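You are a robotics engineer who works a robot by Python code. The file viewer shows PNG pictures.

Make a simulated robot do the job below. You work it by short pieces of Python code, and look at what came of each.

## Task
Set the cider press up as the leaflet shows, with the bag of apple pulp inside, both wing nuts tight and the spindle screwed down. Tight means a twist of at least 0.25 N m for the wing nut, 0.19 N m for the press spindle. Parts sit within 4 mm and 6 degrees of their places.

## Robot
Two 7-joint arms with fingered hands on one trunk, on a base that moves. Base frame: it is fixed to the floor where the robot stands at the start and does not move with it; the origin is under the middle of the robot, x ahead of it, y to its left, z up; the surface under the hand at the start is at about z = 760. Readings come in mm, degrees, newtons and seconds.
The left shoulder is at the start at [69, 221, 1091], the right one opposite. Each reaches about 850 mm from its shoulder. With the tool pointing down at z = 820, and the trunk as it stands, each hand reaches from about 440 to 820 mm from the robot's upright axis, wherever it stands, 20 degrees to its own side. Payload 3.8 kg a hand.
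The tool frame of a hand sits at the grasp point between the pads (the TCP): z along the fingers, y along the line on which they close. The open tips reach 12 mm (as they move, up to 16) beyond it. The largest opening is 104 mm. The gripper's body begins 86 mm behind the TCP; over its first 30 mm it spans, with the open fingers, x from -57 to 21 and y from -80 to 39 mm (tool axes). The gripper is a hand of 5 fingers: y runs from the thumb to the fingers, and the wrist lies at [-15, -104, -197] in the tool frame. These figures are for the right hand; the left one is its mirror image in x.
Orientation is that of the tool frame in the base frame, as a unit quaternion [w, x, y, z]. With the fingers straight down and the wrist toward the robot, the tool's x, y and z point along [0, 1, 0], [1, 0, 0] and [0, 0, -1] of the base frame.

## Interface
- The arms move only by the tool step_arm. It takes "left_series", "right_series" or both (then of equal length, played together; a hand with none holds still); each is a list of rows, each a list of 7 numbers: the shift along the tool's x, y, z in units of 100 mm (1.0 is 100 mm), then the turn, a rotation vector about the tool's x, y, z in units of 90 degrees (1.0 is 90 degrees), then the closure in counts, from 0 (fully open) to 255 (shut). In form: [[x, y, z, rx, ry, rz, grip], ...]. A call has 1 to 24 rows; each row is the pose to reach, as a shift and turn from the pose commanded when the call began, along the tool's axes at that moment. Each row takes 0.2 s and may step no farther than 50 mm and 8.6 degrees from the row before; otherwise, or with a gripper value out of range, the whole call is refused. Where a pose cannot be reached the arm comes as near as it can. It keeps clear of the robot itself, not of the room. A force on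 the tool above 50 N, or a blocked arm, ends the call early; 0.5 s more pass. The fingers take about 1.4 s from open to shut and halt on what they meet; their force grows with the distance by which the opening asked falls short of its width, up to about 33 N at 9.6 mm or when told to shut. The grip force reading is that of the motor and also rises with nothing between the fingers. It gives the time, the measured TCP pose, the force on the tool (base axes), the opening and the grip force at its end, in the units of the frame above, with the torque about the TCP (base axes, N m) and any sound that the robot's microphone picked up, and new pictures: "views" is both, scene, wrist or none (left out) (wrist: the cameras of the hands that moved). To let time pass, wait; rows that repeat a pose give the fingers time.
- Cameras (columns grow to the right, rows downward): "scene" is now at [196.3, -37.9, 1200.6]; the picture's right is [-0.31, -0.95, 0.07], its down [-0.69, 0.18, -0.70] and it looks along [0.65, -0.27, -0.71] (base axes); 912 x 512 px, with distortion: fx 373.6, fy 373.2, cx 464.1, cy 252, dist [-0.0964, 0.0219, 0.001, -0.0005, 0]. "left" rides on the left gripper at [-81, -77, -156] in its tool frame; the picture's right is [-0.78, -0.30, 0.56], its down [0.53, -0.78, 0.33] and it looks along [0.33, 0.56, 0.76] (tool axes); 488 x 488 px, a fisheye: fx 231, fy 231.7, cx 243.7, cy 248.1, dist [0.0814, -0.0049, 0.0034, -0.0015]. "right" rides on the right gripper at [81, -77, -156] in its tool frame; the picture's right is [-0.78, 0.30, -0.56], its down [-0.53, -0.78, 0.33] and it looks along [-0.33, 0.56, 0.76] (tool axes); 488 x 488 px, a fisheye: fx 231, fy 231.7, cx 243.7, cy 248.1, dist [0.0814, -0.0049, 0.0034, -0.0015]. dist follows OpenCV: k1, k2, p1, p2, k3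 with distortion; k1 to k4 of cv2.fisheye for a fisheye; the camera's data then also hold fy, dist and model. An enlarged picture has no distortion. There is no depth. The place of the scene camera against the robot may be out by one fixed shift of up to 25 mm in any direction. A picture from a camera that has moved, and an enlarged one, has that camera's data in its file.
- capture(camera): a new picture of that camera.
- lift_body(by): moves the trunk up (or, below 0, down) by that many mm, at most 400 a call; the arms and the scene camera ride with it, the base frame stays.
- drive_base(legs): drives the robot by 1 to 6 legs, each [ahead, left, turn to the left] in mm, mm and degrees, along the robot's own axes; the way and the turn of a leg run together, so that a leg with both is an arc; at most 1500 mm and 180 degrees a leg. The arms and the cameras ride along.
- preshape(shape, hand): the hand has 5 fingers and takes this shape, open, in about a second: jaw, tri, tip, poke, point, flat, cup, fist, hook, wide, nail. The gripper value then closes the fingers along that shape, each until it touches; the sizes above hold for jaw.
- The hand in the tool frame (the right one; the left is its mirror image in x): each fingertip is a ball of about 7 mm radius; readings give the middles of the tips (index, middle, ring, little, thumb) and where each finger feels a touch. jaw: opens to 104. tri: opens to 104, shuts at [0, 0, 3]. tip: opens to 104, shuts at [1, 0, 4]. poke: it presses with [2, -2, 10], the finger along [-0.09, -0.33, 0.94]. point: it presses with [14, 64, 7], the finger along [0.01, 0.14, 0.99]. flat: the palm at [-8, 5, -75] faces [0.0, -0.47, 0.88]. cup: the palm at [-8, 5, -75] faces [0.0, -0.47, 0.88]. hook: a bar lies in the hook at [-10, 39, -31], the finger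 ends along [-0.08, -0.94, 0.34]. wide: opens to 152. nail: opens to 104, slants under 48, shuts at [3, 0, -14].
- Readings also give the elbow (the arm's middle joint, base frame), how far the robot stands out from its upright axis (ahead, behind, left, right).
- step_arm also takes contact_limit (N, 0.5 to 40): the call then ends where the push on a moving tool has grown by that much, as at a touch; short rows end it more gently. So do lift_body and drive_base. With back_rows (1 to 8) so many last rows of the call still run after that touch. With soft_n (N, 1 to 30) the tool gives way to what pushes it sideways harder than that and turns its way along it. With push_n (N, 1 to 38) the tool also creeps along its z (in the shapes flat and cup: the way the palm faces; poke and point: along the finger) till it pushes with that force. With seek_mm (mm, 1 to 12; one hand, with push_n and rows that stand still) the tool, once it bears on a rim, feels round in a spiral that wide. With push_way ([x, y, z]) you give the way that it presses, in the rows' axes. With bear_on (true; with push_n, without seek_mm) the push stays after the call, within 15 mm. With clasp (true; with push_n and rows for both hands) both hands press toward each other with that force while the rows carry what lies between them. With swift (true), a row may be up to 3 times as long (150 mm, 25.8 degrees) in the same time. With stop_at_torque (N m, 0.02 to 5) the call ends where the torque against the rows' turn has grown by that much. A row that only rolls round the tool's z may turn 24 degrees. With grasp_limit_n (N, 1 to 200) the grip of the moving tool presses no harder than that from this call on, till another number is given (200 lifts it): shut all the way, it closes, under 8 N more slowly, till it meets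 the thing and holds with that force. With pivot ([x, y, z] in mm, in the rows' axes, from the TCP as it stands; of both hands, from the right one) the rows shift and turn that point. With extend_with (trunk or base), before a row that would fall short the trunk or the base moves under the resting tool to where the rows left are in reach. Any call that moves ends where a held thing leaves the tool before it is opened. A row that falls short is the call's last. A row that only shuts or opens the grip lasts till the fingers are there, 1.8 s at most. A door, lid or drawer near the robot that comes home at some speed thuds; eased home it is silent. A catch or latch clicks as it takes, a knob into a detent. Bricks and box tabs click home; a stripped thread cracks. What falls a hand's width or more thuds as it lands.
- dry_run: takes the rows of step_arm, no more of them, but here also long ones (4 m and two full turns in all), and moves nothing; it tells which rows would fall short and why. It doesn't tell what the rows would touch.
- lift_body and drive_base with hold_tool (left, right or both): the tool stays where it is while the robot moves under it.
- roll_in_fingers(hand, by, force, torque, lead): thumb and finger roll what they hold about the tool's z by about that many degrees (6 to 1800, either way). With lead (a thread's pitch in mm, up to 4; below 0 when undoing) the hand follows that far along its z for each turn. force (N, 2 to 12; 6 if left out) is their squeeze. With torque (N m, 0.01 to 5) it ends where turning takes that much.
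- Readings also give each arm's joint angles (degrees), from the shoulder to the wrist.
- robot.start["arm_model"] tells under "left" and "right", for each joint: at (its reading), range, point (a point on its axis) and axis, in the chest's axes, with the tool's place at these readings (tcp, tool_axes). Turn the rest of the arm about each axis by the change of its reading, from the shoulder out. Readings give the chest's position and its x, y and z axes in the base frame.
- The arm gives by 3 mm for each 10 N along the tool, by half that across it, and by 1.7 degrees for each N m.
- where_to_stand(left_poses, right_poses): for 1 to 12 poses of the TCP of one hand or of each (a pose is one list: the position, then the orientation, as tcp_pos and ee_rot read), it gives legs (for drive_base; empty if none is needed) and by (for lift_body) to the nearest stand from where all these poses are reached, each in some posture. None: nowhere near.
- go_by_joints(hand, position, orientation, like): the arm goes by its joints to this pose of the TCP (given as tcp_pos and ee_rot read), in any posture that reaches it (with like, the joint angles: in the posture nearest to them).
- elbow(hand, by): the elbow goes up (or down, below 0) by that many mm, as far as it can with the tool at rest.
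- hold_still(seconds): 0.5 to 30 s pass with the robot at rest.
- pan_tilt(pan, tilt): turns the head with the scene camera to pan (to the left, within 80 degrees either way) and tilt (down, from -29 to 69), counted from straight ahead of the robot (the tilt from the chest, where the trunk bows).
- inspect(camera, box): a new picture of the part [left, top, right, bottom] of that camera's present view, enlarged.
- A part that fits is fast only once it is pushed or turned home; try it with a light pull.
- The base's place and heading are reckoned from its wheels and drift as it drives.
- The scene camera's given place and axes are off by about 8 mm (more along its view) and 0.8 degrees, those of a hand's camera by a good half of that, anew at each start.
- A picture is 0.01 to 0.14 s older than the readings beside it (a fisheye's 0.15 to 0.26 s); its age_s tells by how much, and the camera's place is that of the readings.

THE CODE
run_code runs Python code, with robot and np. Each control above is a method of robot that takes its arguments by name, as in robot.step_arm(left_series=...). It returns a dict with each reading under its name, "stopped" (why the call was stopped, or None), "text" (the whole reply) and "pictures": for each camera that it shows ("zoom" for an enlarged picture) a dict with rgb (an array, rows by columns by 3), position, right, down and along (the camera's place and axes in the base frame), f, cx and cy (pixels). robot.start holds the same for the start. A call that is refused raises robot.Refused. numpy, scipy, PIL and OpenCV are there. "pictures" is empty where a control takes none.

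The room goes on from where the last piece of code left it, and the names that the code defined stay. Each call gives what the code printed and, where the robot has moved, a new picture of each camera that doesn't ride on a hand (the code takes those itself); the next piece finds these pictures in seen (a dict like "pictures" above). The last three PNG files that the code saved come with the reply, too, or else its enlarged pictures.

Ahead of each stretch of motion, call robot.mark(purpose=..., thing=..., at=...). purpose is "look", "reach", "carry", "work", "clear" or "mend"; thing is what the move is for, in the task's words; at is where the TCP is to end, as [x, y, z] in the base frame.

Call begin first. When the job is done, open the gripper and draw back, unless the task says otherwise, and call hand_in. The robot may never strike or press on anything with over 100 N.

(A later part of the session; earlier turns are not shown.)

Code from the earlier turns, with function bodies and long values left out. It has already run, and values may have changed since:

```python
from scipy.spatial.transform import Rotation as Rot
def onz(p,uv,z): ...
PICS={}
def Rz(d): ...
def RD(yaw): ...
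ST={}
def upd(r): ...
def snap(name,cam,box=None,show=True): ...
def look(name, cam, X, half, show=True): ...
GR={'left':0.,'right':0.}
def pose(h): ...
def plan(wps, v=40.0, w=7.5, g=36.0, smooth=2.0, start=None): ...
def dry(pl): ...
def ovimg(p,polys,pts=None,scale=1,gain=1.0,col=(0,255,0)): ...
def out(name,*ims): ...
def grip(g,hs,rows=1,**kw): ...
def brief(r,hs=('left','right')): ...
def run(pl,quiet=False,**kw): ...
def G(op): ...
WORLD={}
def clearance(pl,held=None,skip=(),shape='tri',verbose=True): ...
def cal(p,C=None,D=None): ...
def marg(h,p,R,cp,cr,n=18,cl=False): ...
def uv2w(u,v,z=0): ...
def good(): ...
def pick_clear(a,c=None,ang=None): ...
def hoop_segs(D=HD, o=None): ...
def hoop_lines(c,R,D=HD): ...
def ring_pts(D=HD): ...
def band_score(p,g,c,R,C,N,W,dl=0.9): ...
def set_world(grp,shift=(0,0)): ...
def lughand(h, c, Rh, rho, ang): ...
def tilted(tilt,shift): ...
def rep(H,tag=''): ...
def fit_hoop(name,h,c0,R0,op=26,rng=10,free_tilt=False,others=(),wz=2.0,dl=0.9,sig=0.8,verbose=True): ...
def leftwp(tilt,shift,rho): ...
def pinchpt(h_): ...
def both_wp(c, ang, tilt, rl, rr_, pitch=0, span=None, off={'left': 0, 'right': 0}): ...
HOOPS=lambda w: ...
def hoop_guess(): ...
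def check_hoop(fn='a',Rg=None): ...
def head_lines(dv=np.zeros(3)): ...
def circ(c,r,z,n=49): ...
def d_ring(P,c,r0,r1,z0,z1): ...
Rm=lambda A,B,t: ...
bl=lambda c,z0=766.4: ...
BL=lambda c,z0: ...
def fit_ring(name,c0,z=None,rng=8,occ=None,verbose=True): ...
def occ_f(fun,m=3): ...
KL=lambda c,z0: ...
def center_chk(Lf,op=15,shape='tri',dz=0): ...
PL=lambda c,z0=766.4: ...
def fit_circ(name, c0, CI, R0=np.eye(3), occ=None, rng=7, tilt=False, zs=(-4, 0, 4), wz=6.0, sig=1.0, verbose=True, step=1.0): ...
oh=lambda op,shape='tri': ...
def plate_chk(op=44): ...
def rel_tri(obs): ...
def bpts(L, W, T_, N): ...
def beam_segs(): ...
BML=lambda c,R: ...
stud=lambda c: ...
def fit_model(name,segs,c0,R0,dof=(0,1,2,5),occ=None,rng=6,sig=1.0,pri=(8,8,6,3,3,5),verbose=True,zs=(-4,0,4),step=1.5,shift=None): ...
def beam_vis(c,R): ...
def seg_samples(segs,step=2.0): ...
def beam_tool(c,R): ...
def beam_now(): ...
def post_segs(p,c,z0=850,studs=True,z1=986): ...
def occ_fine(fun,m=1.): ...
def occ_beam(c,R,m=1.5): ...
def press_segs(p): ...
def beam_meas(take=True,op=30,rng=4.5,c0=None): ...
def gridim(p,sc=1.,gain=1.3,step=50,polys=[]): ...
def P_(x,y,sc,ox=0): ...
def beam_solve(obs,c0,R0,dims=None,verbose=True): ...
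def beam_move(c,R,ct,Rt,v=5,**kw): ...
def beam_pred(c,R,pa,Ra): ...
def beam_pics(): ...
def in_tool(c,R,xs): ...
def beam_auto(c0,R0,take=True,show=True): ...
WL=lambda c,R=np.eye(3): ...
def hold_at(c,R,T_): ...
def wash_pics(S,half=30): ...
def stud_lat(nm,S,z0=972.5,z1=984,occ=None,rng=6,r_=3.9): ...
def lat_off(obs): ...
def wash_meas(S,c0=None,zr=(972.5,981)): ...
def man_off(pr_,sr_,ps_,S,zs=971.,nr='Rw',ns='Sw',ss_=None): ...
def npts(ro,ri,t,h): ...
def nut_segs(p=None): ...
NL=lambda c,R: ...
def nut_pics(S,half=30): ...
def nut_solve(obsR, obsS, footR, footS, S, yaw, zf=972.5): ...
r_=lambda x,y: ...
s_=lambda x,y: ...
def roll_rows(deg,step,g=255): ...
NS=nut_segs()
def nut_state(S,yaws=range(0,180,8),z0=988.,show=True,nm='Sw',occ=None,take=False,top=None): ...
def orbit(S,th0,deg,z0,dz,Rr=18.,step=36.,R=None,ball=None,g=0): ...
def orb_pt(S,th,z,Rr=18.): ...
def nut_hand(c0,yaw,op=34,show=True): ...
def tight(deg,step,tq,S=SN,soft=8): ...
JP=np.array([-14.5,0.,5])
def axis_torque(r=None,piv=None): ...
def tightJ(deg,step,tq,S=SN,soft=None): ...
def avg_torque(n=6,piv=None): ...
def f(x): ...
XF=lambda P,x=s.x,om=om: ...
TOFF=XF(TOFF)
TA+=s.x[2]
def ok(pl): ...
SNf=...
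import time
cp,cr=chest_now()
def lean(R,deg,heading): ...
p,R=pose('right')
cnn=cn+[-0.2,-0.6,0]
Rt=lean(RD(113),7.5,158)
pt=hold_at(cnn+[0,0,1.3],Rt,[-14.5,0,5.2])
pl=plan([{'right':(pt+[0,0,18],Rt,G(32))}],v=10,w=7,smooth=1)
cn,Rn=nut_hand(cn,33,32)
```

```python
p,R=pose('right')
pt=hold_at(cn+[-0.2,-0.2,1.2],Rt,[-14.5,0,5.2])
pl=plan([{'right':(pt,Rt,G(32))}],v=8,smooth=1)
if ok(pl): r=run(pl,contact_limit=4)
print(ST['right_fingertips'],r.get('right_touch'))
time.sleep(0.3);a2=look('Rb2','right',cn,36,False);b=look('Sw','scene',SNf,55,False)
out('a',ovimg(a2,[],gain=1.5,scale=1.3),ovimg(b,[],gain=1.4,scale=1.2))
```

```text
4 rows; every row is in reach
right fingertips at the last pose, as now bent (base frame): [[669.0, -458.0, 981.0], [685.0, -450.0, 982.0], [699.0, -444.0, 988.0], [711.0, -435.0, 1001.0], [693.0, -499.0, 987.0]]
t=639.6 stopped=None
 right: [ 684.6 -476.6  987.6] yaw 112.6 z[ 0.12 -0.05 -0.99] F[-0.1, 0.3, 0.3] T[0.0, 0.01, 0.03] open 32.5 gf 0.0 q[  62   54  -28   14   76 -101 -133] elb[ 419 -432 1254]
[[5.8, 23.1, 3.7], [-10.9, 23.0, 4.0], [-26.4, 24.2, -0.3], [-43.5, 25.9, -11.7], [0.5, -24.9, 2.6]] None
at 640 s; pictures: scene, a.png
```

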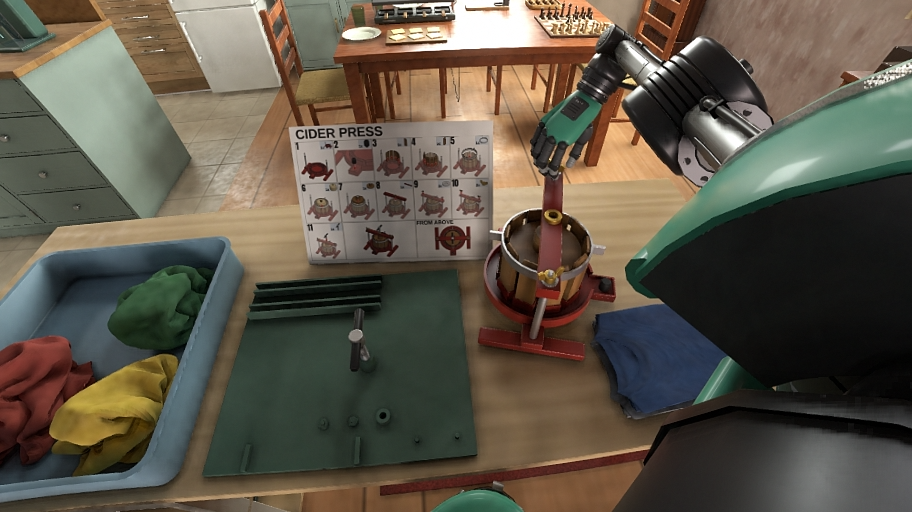

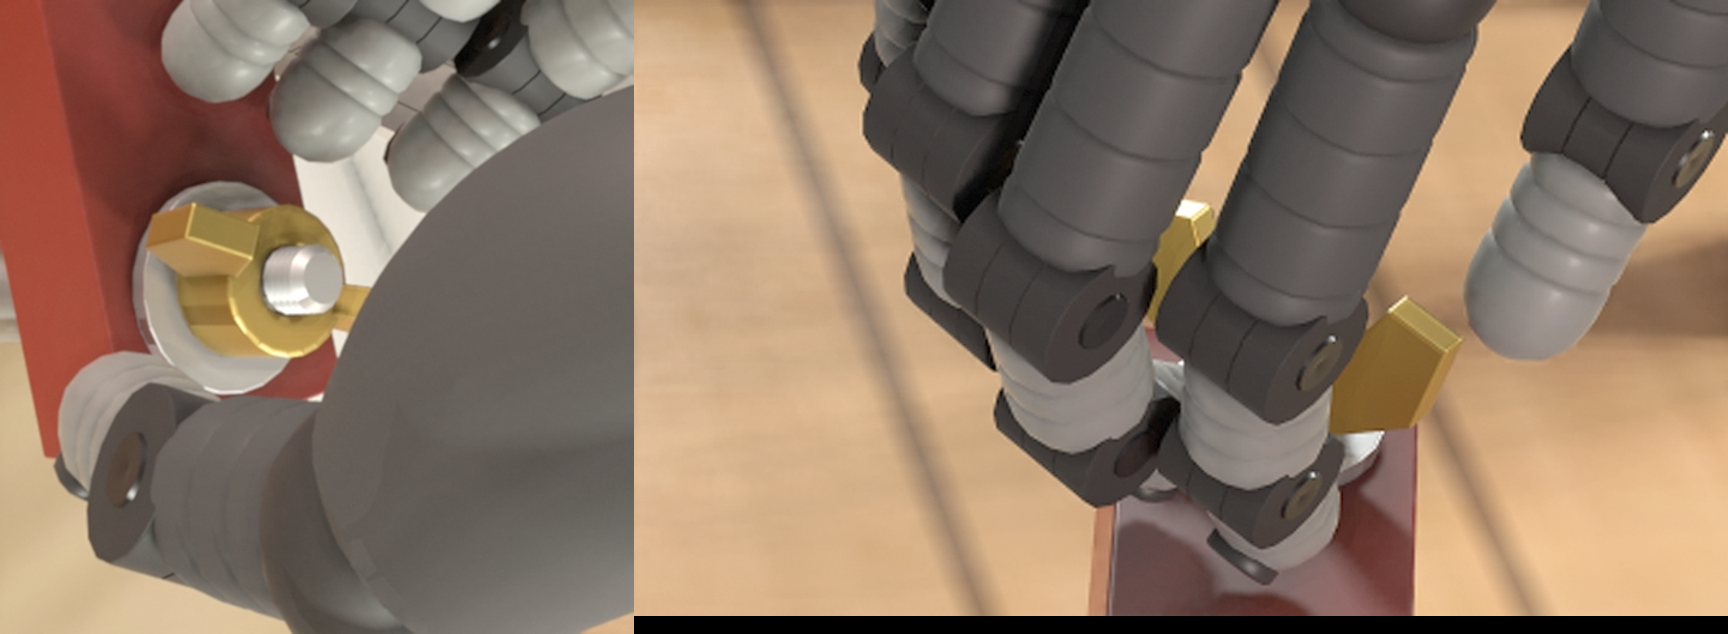

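```python
robot.mark(purpose='work',thing='far wing nut',at=[float(x) for x in pose('right')[0]])
r=grip(G(3),['right'],grasp_limit_n=200);print(ST['right_fingertips'])
def axis_t(piv=JP):
    p,R=pose('right');d=R@piv/1000;F=np.array(ST['right_force']);return ST['right_ft_torque'][2]-np.cross(d,F)[2]
print('axis torque',axis_t())
time.sleep(0.3);a2=look('Rb2','right',cn,36,False);b=look('Sw','scene',SNf,55,False)
out('a',ovimg(a2,[],gain=1.5,scale=1.3),ovimg(b,[],gain=1.4,scale=1.2))
```

```text
t=641.5 stopped=None
 right: [ 683.  -475.4  986.9] yaw 112.8 z[ 0.12 -0.05 -0.99] F[-2.0, 2.2, 0.5] T[0.01, 0.04, 0.1] open 6.1 gf 15.9 q[  62   54  -28   14   76 -101 -133] elb[ 419 -432 1254]
 {'left_mean force': [0.24, -0.14, -0.09], 'right_mean force': [-0.7, 0.52, -0.04], 'right_touch': [[4.9, 1.9, 3.6], [-12.3, 9.4, 4.2], [-27.6, 2.7, 0.4], None, [1.7, -2.2, 0.8]]}
[[4.9, 6.4, 2.5], [-11.1, 14.1, 4.0], [-27.6, 7.5, 0.6], [-41.9, 7.3, -12.0], [0.2, -6.7, 2.0]]
axis torque 0.05857162801206928
at 642 s; pictures: scene, a.png
```

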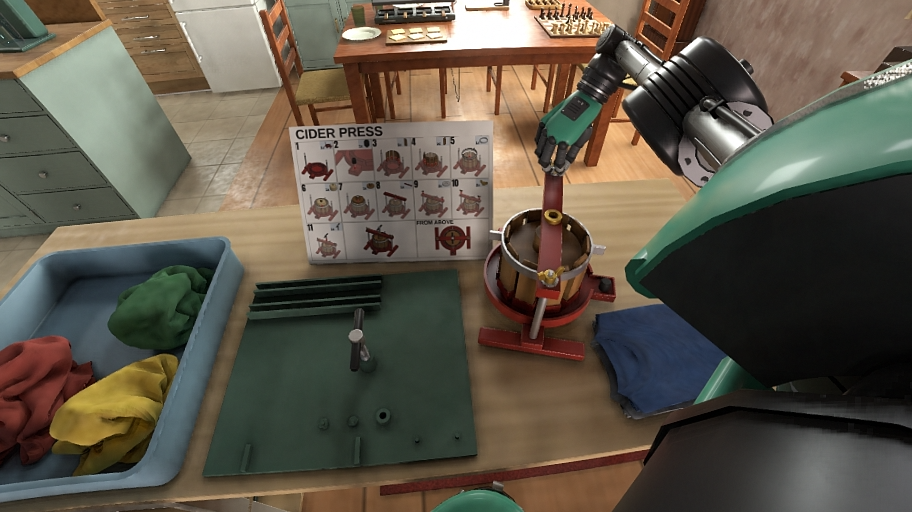

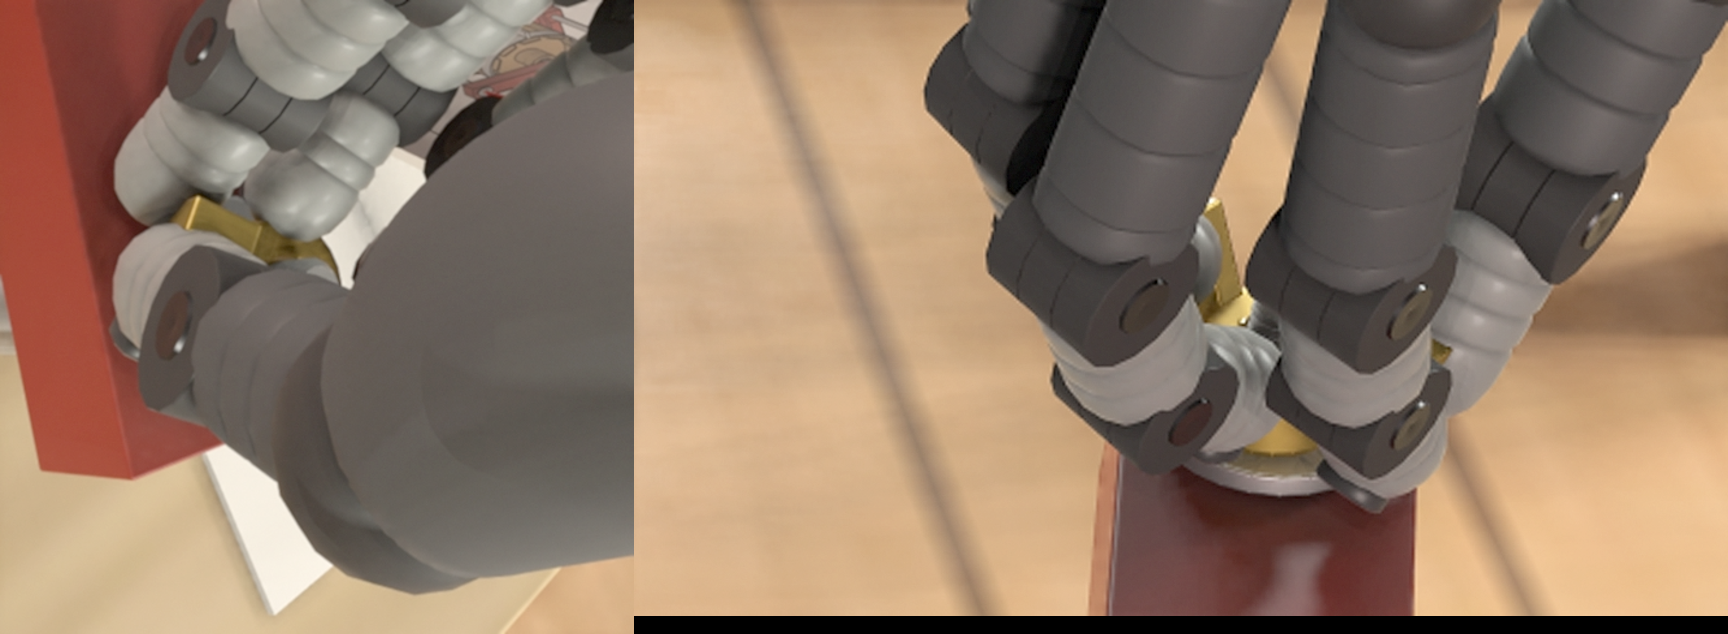

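```python
def vrows(deg,step,g):
    p,R=pose('right');a=R.T@np.array([0,0,-1.]);n=int(np.ceil(abs(deg)/step))
    return [[0,0,0,*map(float,a*deg*(i+1)/n/90),g] for i in range(n)]
def tightV(deg,step,tq,S,soft=3,piv=None):
    piv=JP if piv is None else piv
    r=upd(robot.step_arm(right_series=vrows(deg,step,GR['right']),pivot=[float(x) for x in piv],stop_at_torque=tq,views='none',**({'soft_n':soft} if soft else {})));brief(r,['right']);print(ST['right_fingertips'],r.get('heard'),'axis torque %.2f'%axis_t(piv))
    time.sleep(0.3);a2=look('Rb2','right',pose('right')[0]+pose('right')[1]@piv,32,False);b=look('Sw','scene',S,55,False)
    out('a',ovimg(a2,[],gain=1.5,scale=1.3),ovimg(b,[],gain=1.4,scale=1.2));return r
p,R=pose('right');c=p+R@JP
pl={'right':[(c-Rz(-d)@R@JP,Rz(-d)@R,GR['right']) for d in range(5,121,5)]}
if ok(pl): r=tightV(60,2.5,0.25,SNf)
```

```text
24 rows; every row is in reach
right fingertips at the last pose, as now bent (base frame): [[706.0, -452.0, 983.0], [712.0, -469.0, 983.0], [704.0, -485.0, 989.0], [703.0, -498.0, 1003.0], [692.0, -456.0, 986.0]]
t=646.8 stopped=None
 right: [ 683.9 -458.8  987.6] yaw 53.4 z[ 0.02 -0.13 -0.99] F[-1.8, 2.7, -0.5] T[-0.01, -0.04, 0.14] open 5.1 gf 7.9 q[ -4  71   7  72  93 -62 -54] elb[ 304 -546 1228]
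 {'right_touch': [[4.6, -1.8, 4.0], [-13.0, 9.3, 5.0], [-29.0, 4.3, 0.7], None, [-0.1, -5.8, 2.6]]}
[[6.0, 4.3, 2.7], [-11.4, 12.2, 4.1], [-28.2, 10.3, -0.4], [-42.4, 5.9, -11.6], [-1.8, -10.0, 2.4]] None axis torque 0.12
at 647 s; pictures: scene, a.png
```

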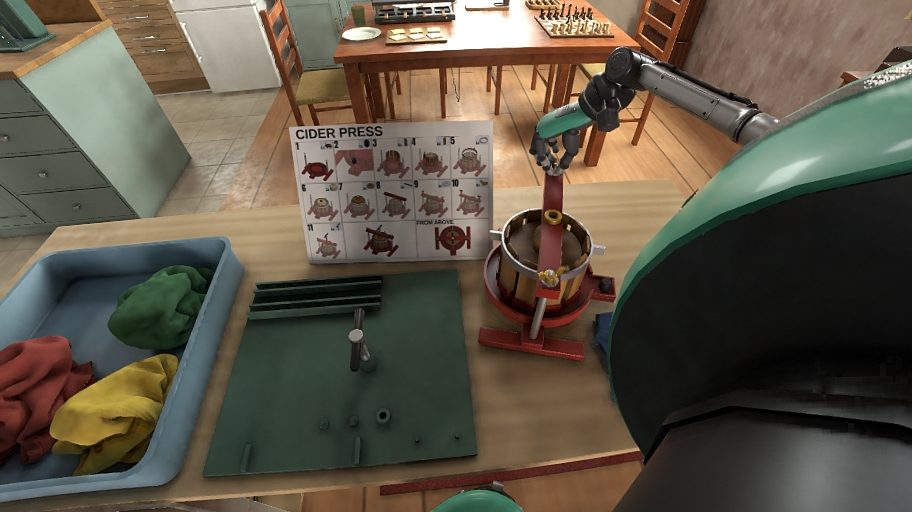

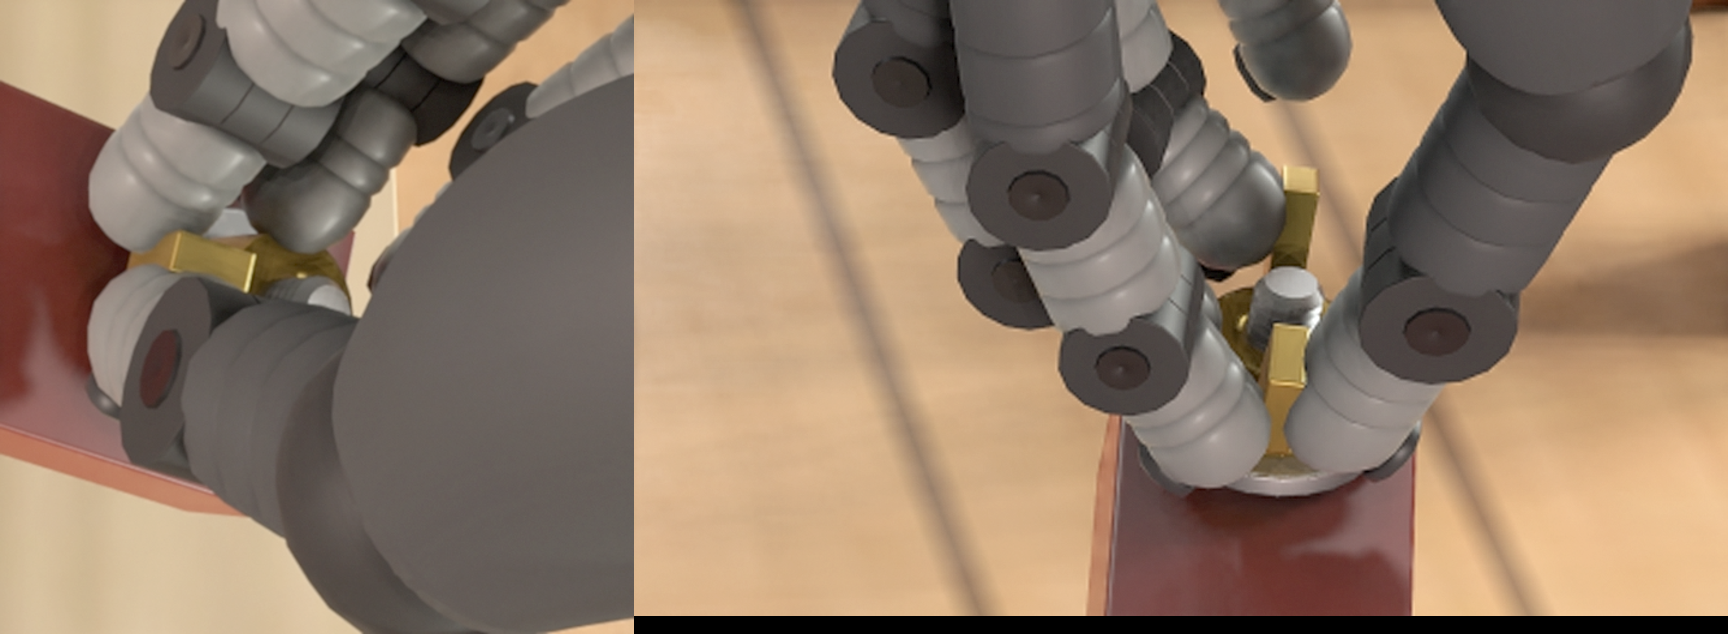

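```python
r=tightV(60,2.5,0.22,SNf)
```

```text
t=652.1 stopped=None
 right: [ 697.8 -454.6  988.6] yaw -6.3 z[-0.1  -0.08 -0.99] F[-1.4, 0.7, 0.5] T[0.01, -0.01, 0.22] open 5.6 gf 8.8 q[ -6  74   2  87  52 -60  35] elb[ 304 -545 1235]
 {'right_touch': [[3.3, -5.0, 3.3], [-11.7, 9.1, 4.6], [-30.3, 9.1, 1.0], None, [1.0, -7.5, 3.5]]}
[[4.9, 0.7, 2.4], [-11.9, 14.0, 4.1], [-27.8, 13.8, -0.6], [-42.4, 5.9, -11.6], [-0.3, -13.3, 4.0]] None axis torque 0.24
at 652 s; pictures: scene, a.png
```

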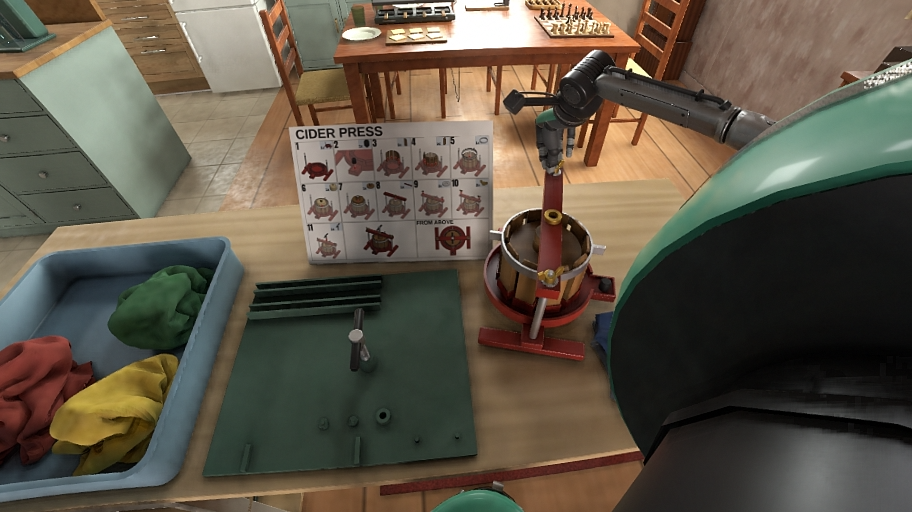

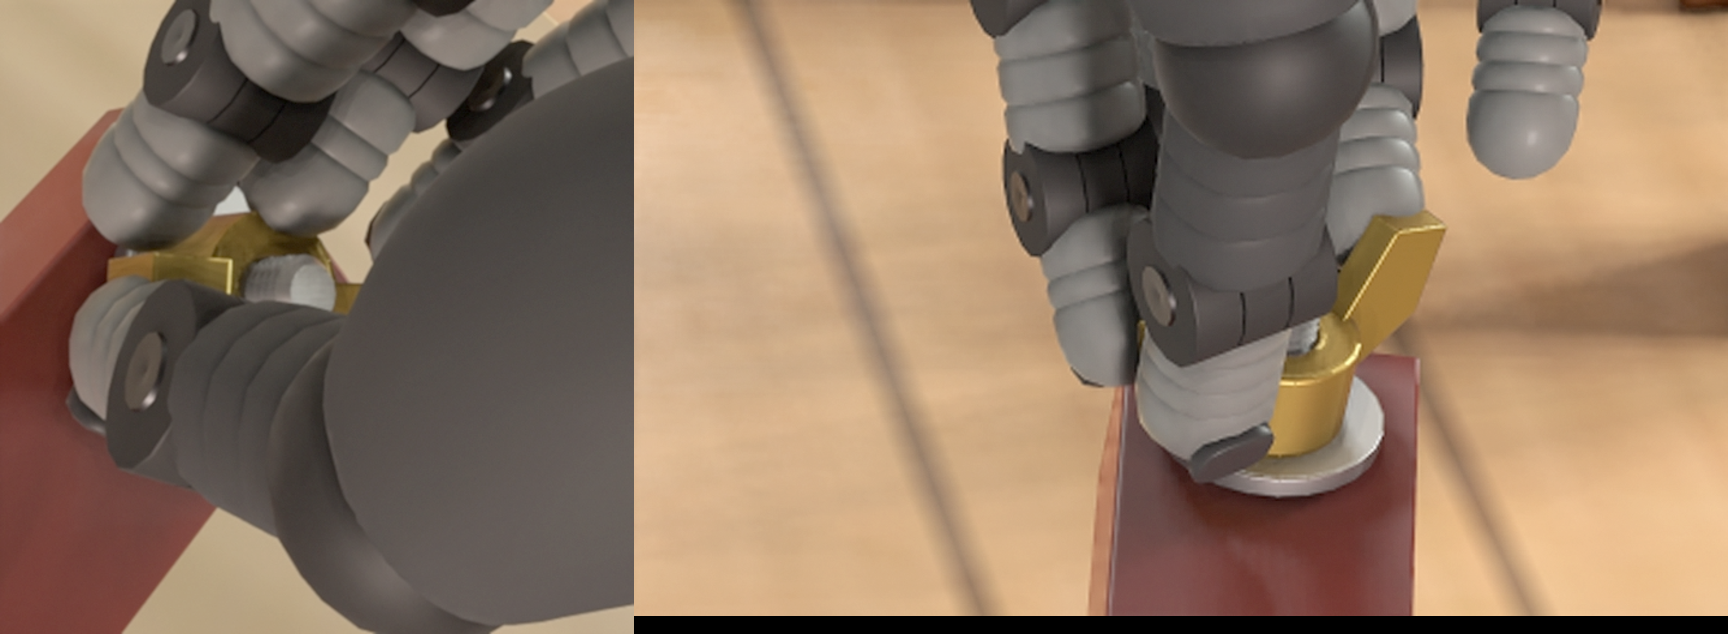

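```python
r=tightV(44,2.,0.14,SNf)
```

```text
t=657.3 stopped=stopped in row 16 (right hand): the torque grew by the amount asked; the commanded pose is now the measured one
 right: [ 703.7 -456.9  988.3] yaw -36.1 z[-0.13 -0.03 -0.99] F[-1.2, 0.4, 0.3] T[-0.07, 0.0, 0.33] open 6.1 gf 11.7 q[ 13  65  -9  83  35 -80  61] elb[ 329 -517 1204]
 {'right_touch': [[3.7, -5.0, 2.3], [-11.9, 10.2, 5.8], [-30.0, 12.3, 0.9], None, [1.7, -7.7, 2.7]]}
[[5.6, 0.1, 0.6], [-12.7, 15.4, 3.4], [-27.9, 16.3, 0.4], [-42.4, 5.9, -11.6], [-0.3, -13.3, 4.0]] None axis torque 0.35
at 657 s; pictures: scene, a.png
```

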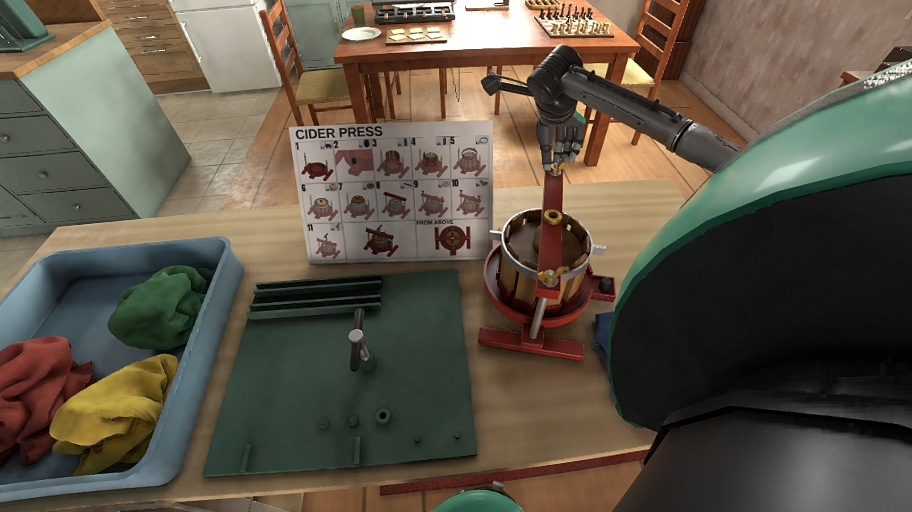

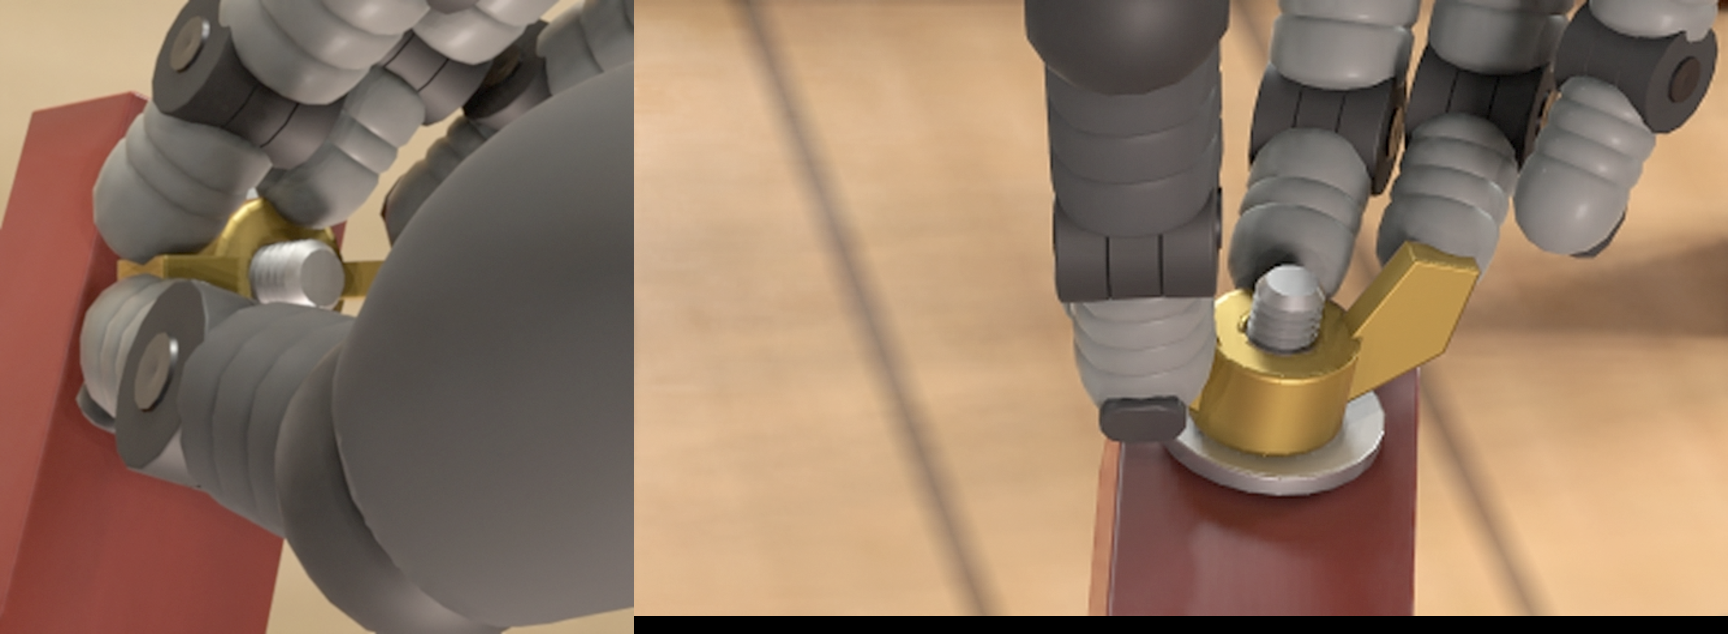

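```python
sp0=np.r_[uv2w(488,35)[:2],830.];print(sp0)
a=look('sp2','scene',sp0+[0,0,-5],140,False)
b=snap('lf','scene',[305,215,485,265],False)
c=look('bn','scene',np.array([575.2,-403.3,965.]),70,False)
out('a',gridim(cal(a),1.6,gain=1.5));out('b',ovimg(b,[],scale=1.6,gain=1.1));out('c',gridim(cal(c),1.6,gain=1.4))
```

```text
[487.28 -41.44 830.  ]
at 657 s; pictures: a.png, b.png, c.png
```

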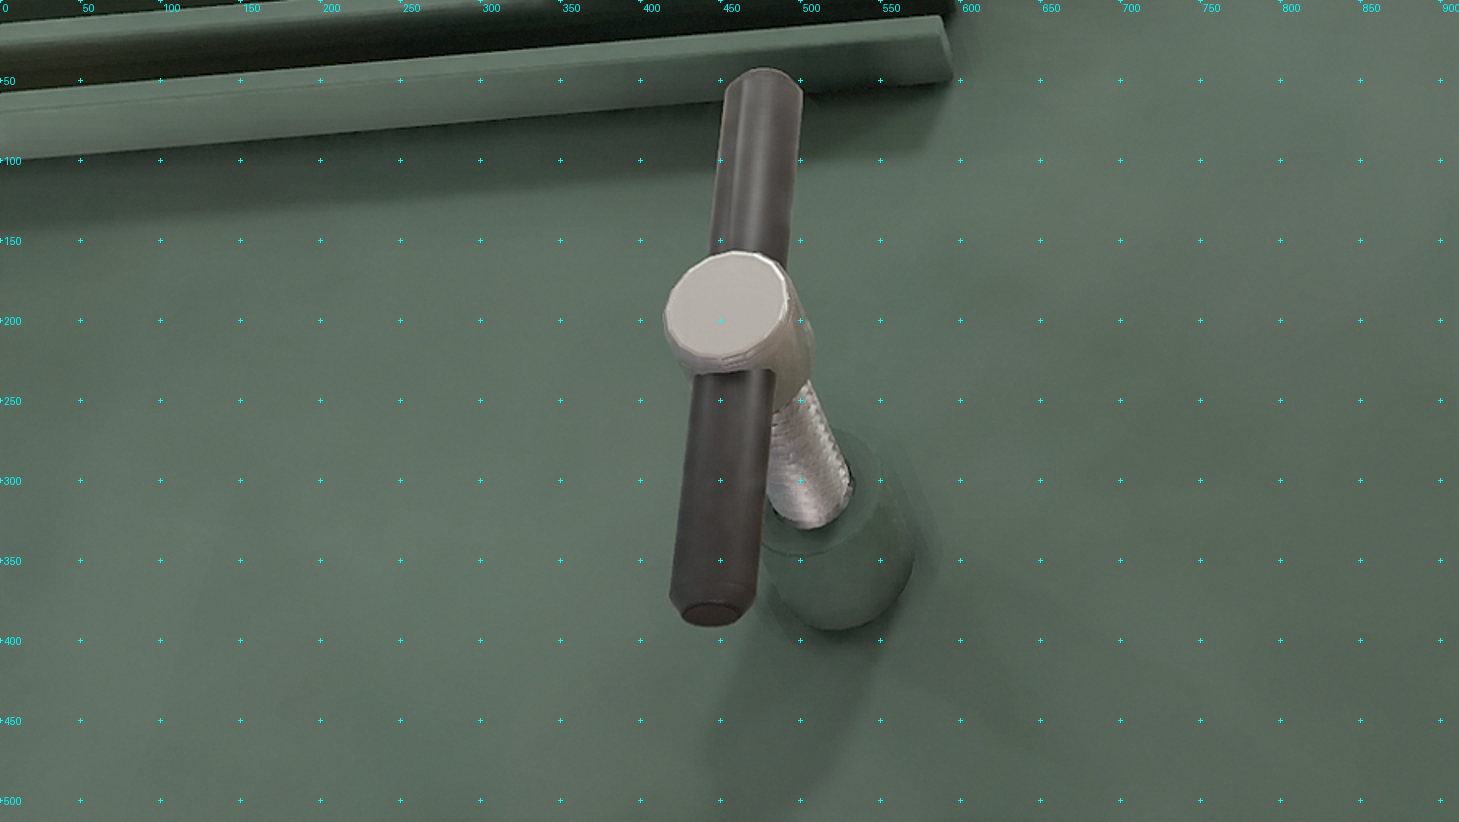

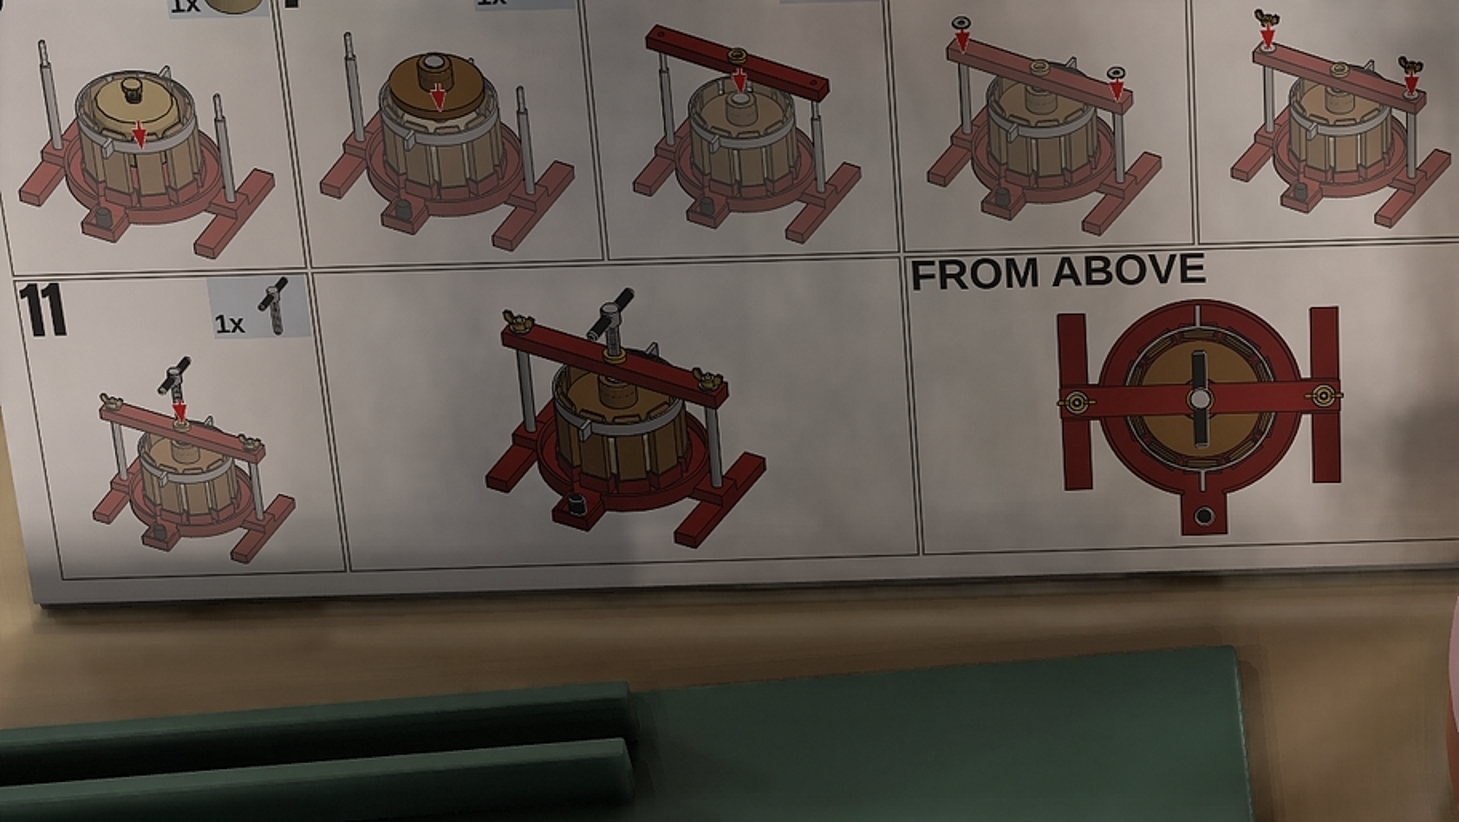

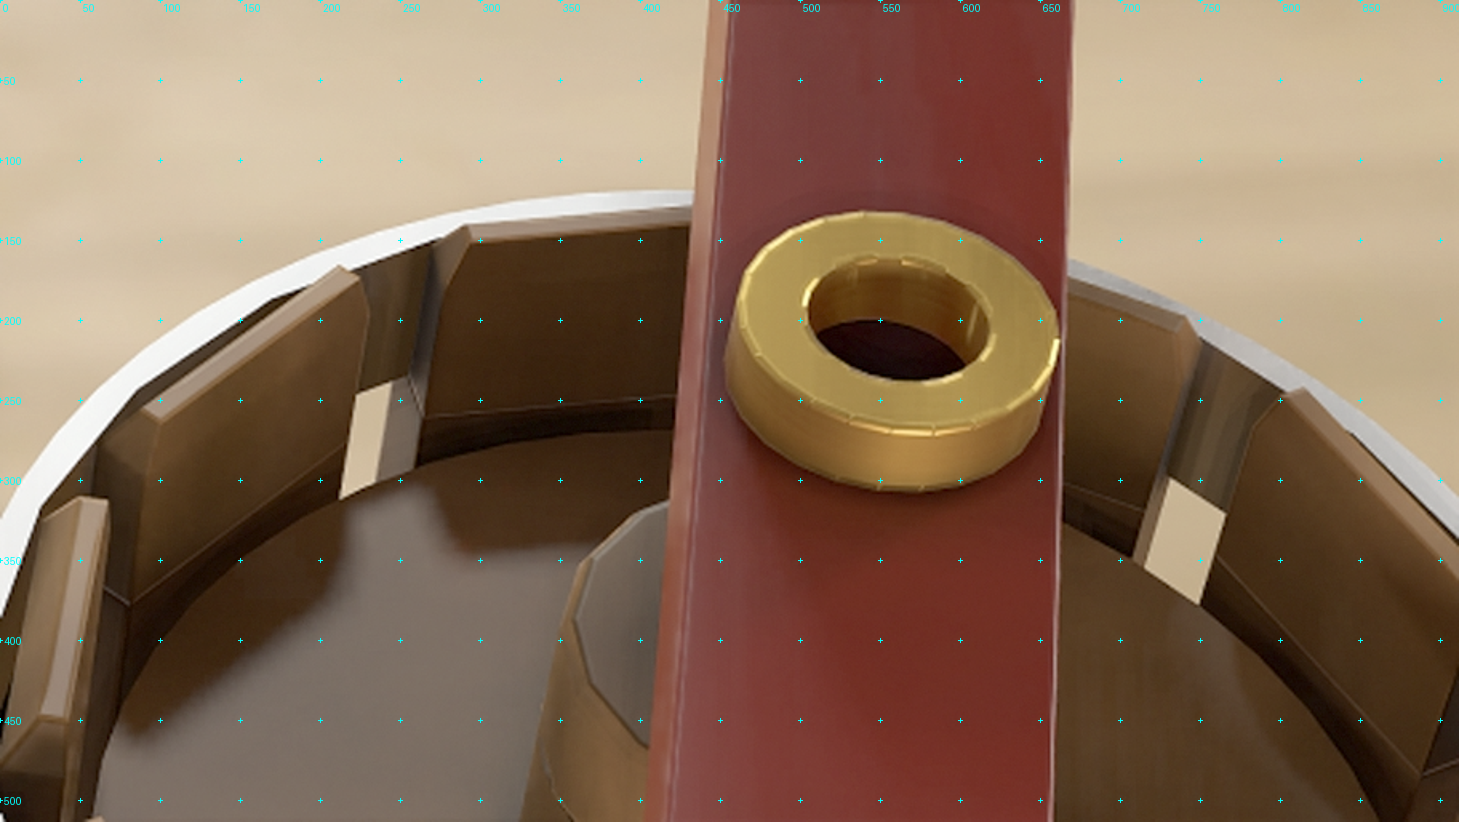

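```python
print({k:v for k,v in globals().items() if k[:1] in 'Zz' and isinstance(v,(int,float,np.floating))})
print(list(WORLD), TA, TOFF)
pc=cal(PICS['sp2']);print(pc['position'])
S_=lambda x,y:P_(x,y,1.6)
for zm in (760,763,766):
    q=onz(pc,[S_(838,631),S_(913,555)],zm);print(zm,np.round(q,1))
for z in (870,875,880,885):
    q=onz(pc,[S_(727,305),S_(665,312),S_(789,298),S_(727,252),S_(727,358)],z);print(z,np.round(q[0],1),np.linalg.norm(q[1]-q[2]),np.linalg.norm(q[3]-q[4]))
    q=onz(pc,[S_(764,92),S_(711,614)],z-13);print('   handle ends',np.round(q,1),np.linalg.norm(q[0]-q[1]),np.degrees(np.arctan2(*(q[0]-q[1])[1::-1])))
print('old',cal(PICS['sp'])['position'])
out('a',gridim(cal(PICS['sp']),1.6,gain=1.5))
```

```text
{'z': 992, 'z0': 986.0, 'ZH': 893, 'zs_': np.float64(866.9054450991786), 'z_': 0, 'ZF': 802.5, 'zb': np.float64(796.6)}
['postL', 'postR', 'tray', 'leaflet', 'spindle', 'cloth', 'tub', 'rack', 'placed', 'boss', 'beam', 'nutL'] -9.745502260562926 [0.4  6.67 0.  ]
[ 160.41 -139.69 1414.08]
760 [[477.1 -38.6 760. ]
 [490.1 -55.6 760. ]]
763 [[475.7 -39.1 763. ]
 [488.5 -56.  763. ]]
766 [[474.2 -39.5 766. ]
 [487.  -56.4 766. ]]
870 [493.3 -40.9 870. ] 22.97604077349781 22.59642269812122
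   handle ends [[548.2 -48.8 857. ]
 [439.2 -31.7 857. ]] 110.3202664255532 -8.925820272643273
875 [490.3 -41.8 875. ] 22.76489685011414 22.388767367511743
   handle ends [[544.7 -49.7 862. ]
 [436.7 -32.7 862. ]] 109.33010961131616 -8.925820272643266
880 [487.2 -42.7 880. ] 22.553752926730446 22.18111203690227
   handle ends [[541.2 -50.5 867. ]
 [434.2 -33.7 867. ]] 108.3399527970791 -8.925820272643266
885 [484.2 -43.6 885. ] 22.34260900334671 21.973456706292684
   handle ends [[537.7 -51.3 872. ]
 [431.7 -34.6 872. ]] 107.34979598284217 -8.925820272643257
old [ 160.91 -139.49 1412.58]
at 657 s; pictures: a.png
```

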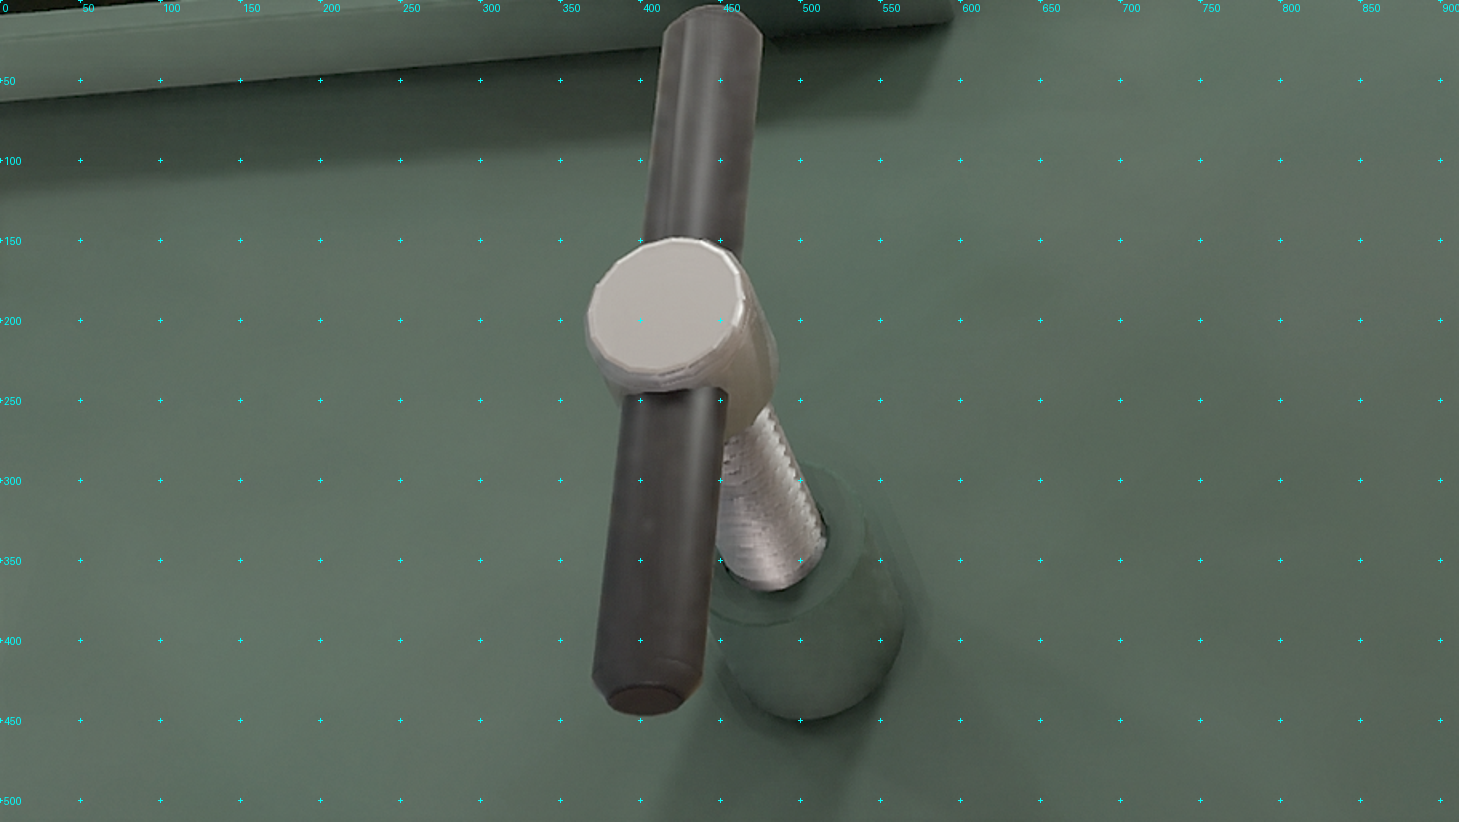

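```python
p,R=pose('right')
robot.mark(purpose='clear',thing='far wing nut',at=[float(x) for x in p+[-6,3,40]])
r=grip(G(44),['right'])
p,R=pose('right')
pl=plan([{'right':(p+[0,0,22],R,None)},{'right':(p+[-12,4,45],RD(-28),None)}],v=14,smooth=1)
if ok(pl): r=run(pl)
r=upd(robot.preshape(shape='tri',hand='right'));GR['right']=0.
time.sleep(0.3);xn=nut_state(SNf,take=True,yaws=range(0,180,6))
SP=np.array([490.3,-41.8,876.])
YS=81.1
wp=[{'right':(np.array([600,-330,1045.]),RD(15),G(80))},{'right':(np.array([520,-150,985.]),RD(60),G(56))},{'right':(SP+[-2,-6,45],RD(YS),G(46))}]
pl=plan(wp,v=40,w=7.5);print(ok(pl));clearance(pl,skip=('spindle',))
```

```text
t=659.0 stopped=None
 right: [ 704.1 -457.   987.9] yaw -36.7 z[-0.13 -0.02 -0.99] F[-0.1, -0.5, -0.1] T[-0.01, 0.03, 0.02] open 45.3 gf 0.0 q[ 13  65  -9  83  35 -80  62] elb[ 328 -514 1201]
 {'left_mean force': [-0.18, -0.12, -0.17], 'right_mean force': [-0.17, 0.22, 0.06]}
5 rows; every row is in reach
right fingertips at the last pose, as now bent (base frame): [[720.0, -462.0, 1029.0], [713.0, -477.0, 1029.0], [705.0, -492.0, 1033.0], [699.0, -505.0, 1045.0], [665.0, -439.0, 1030.0]]
t=661.1 stopped=None
 right: [ 693.1 -453.4 1033.7] yaw -28.0 z[ 0.01  0.   -1.  ] F[-1.1, 0.4, 0.7] T[0.02, 0.01, -0.03] open 45.1 gf 0.1 q[-14  73  15  96  41 -72  63] elb[ 291 -554 1233]
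nut [  0.18   0.21 983.43 155.14] score 0.31
17 rows; every row is in reach
right fingertips at the last pose, as now bent (base frame): [[487.0, 12.0, 918.0], [504.0, 9.0, 917.0], [510.0, -59.0, 976.0], [522.0, -61.0, 983.0], [477.0, -106.0, 920.0]]
True
clear: r-leaflet 37@4[  9  58 -13] | r-postR 41@3[-9 55  3] | r-beam 52@4[  1 -53   3] | r-nutL 76@9[  1 -43   3] | r-boss 89@3[  1 -55   3]
at 664 s; pictures: scene, a.png
```

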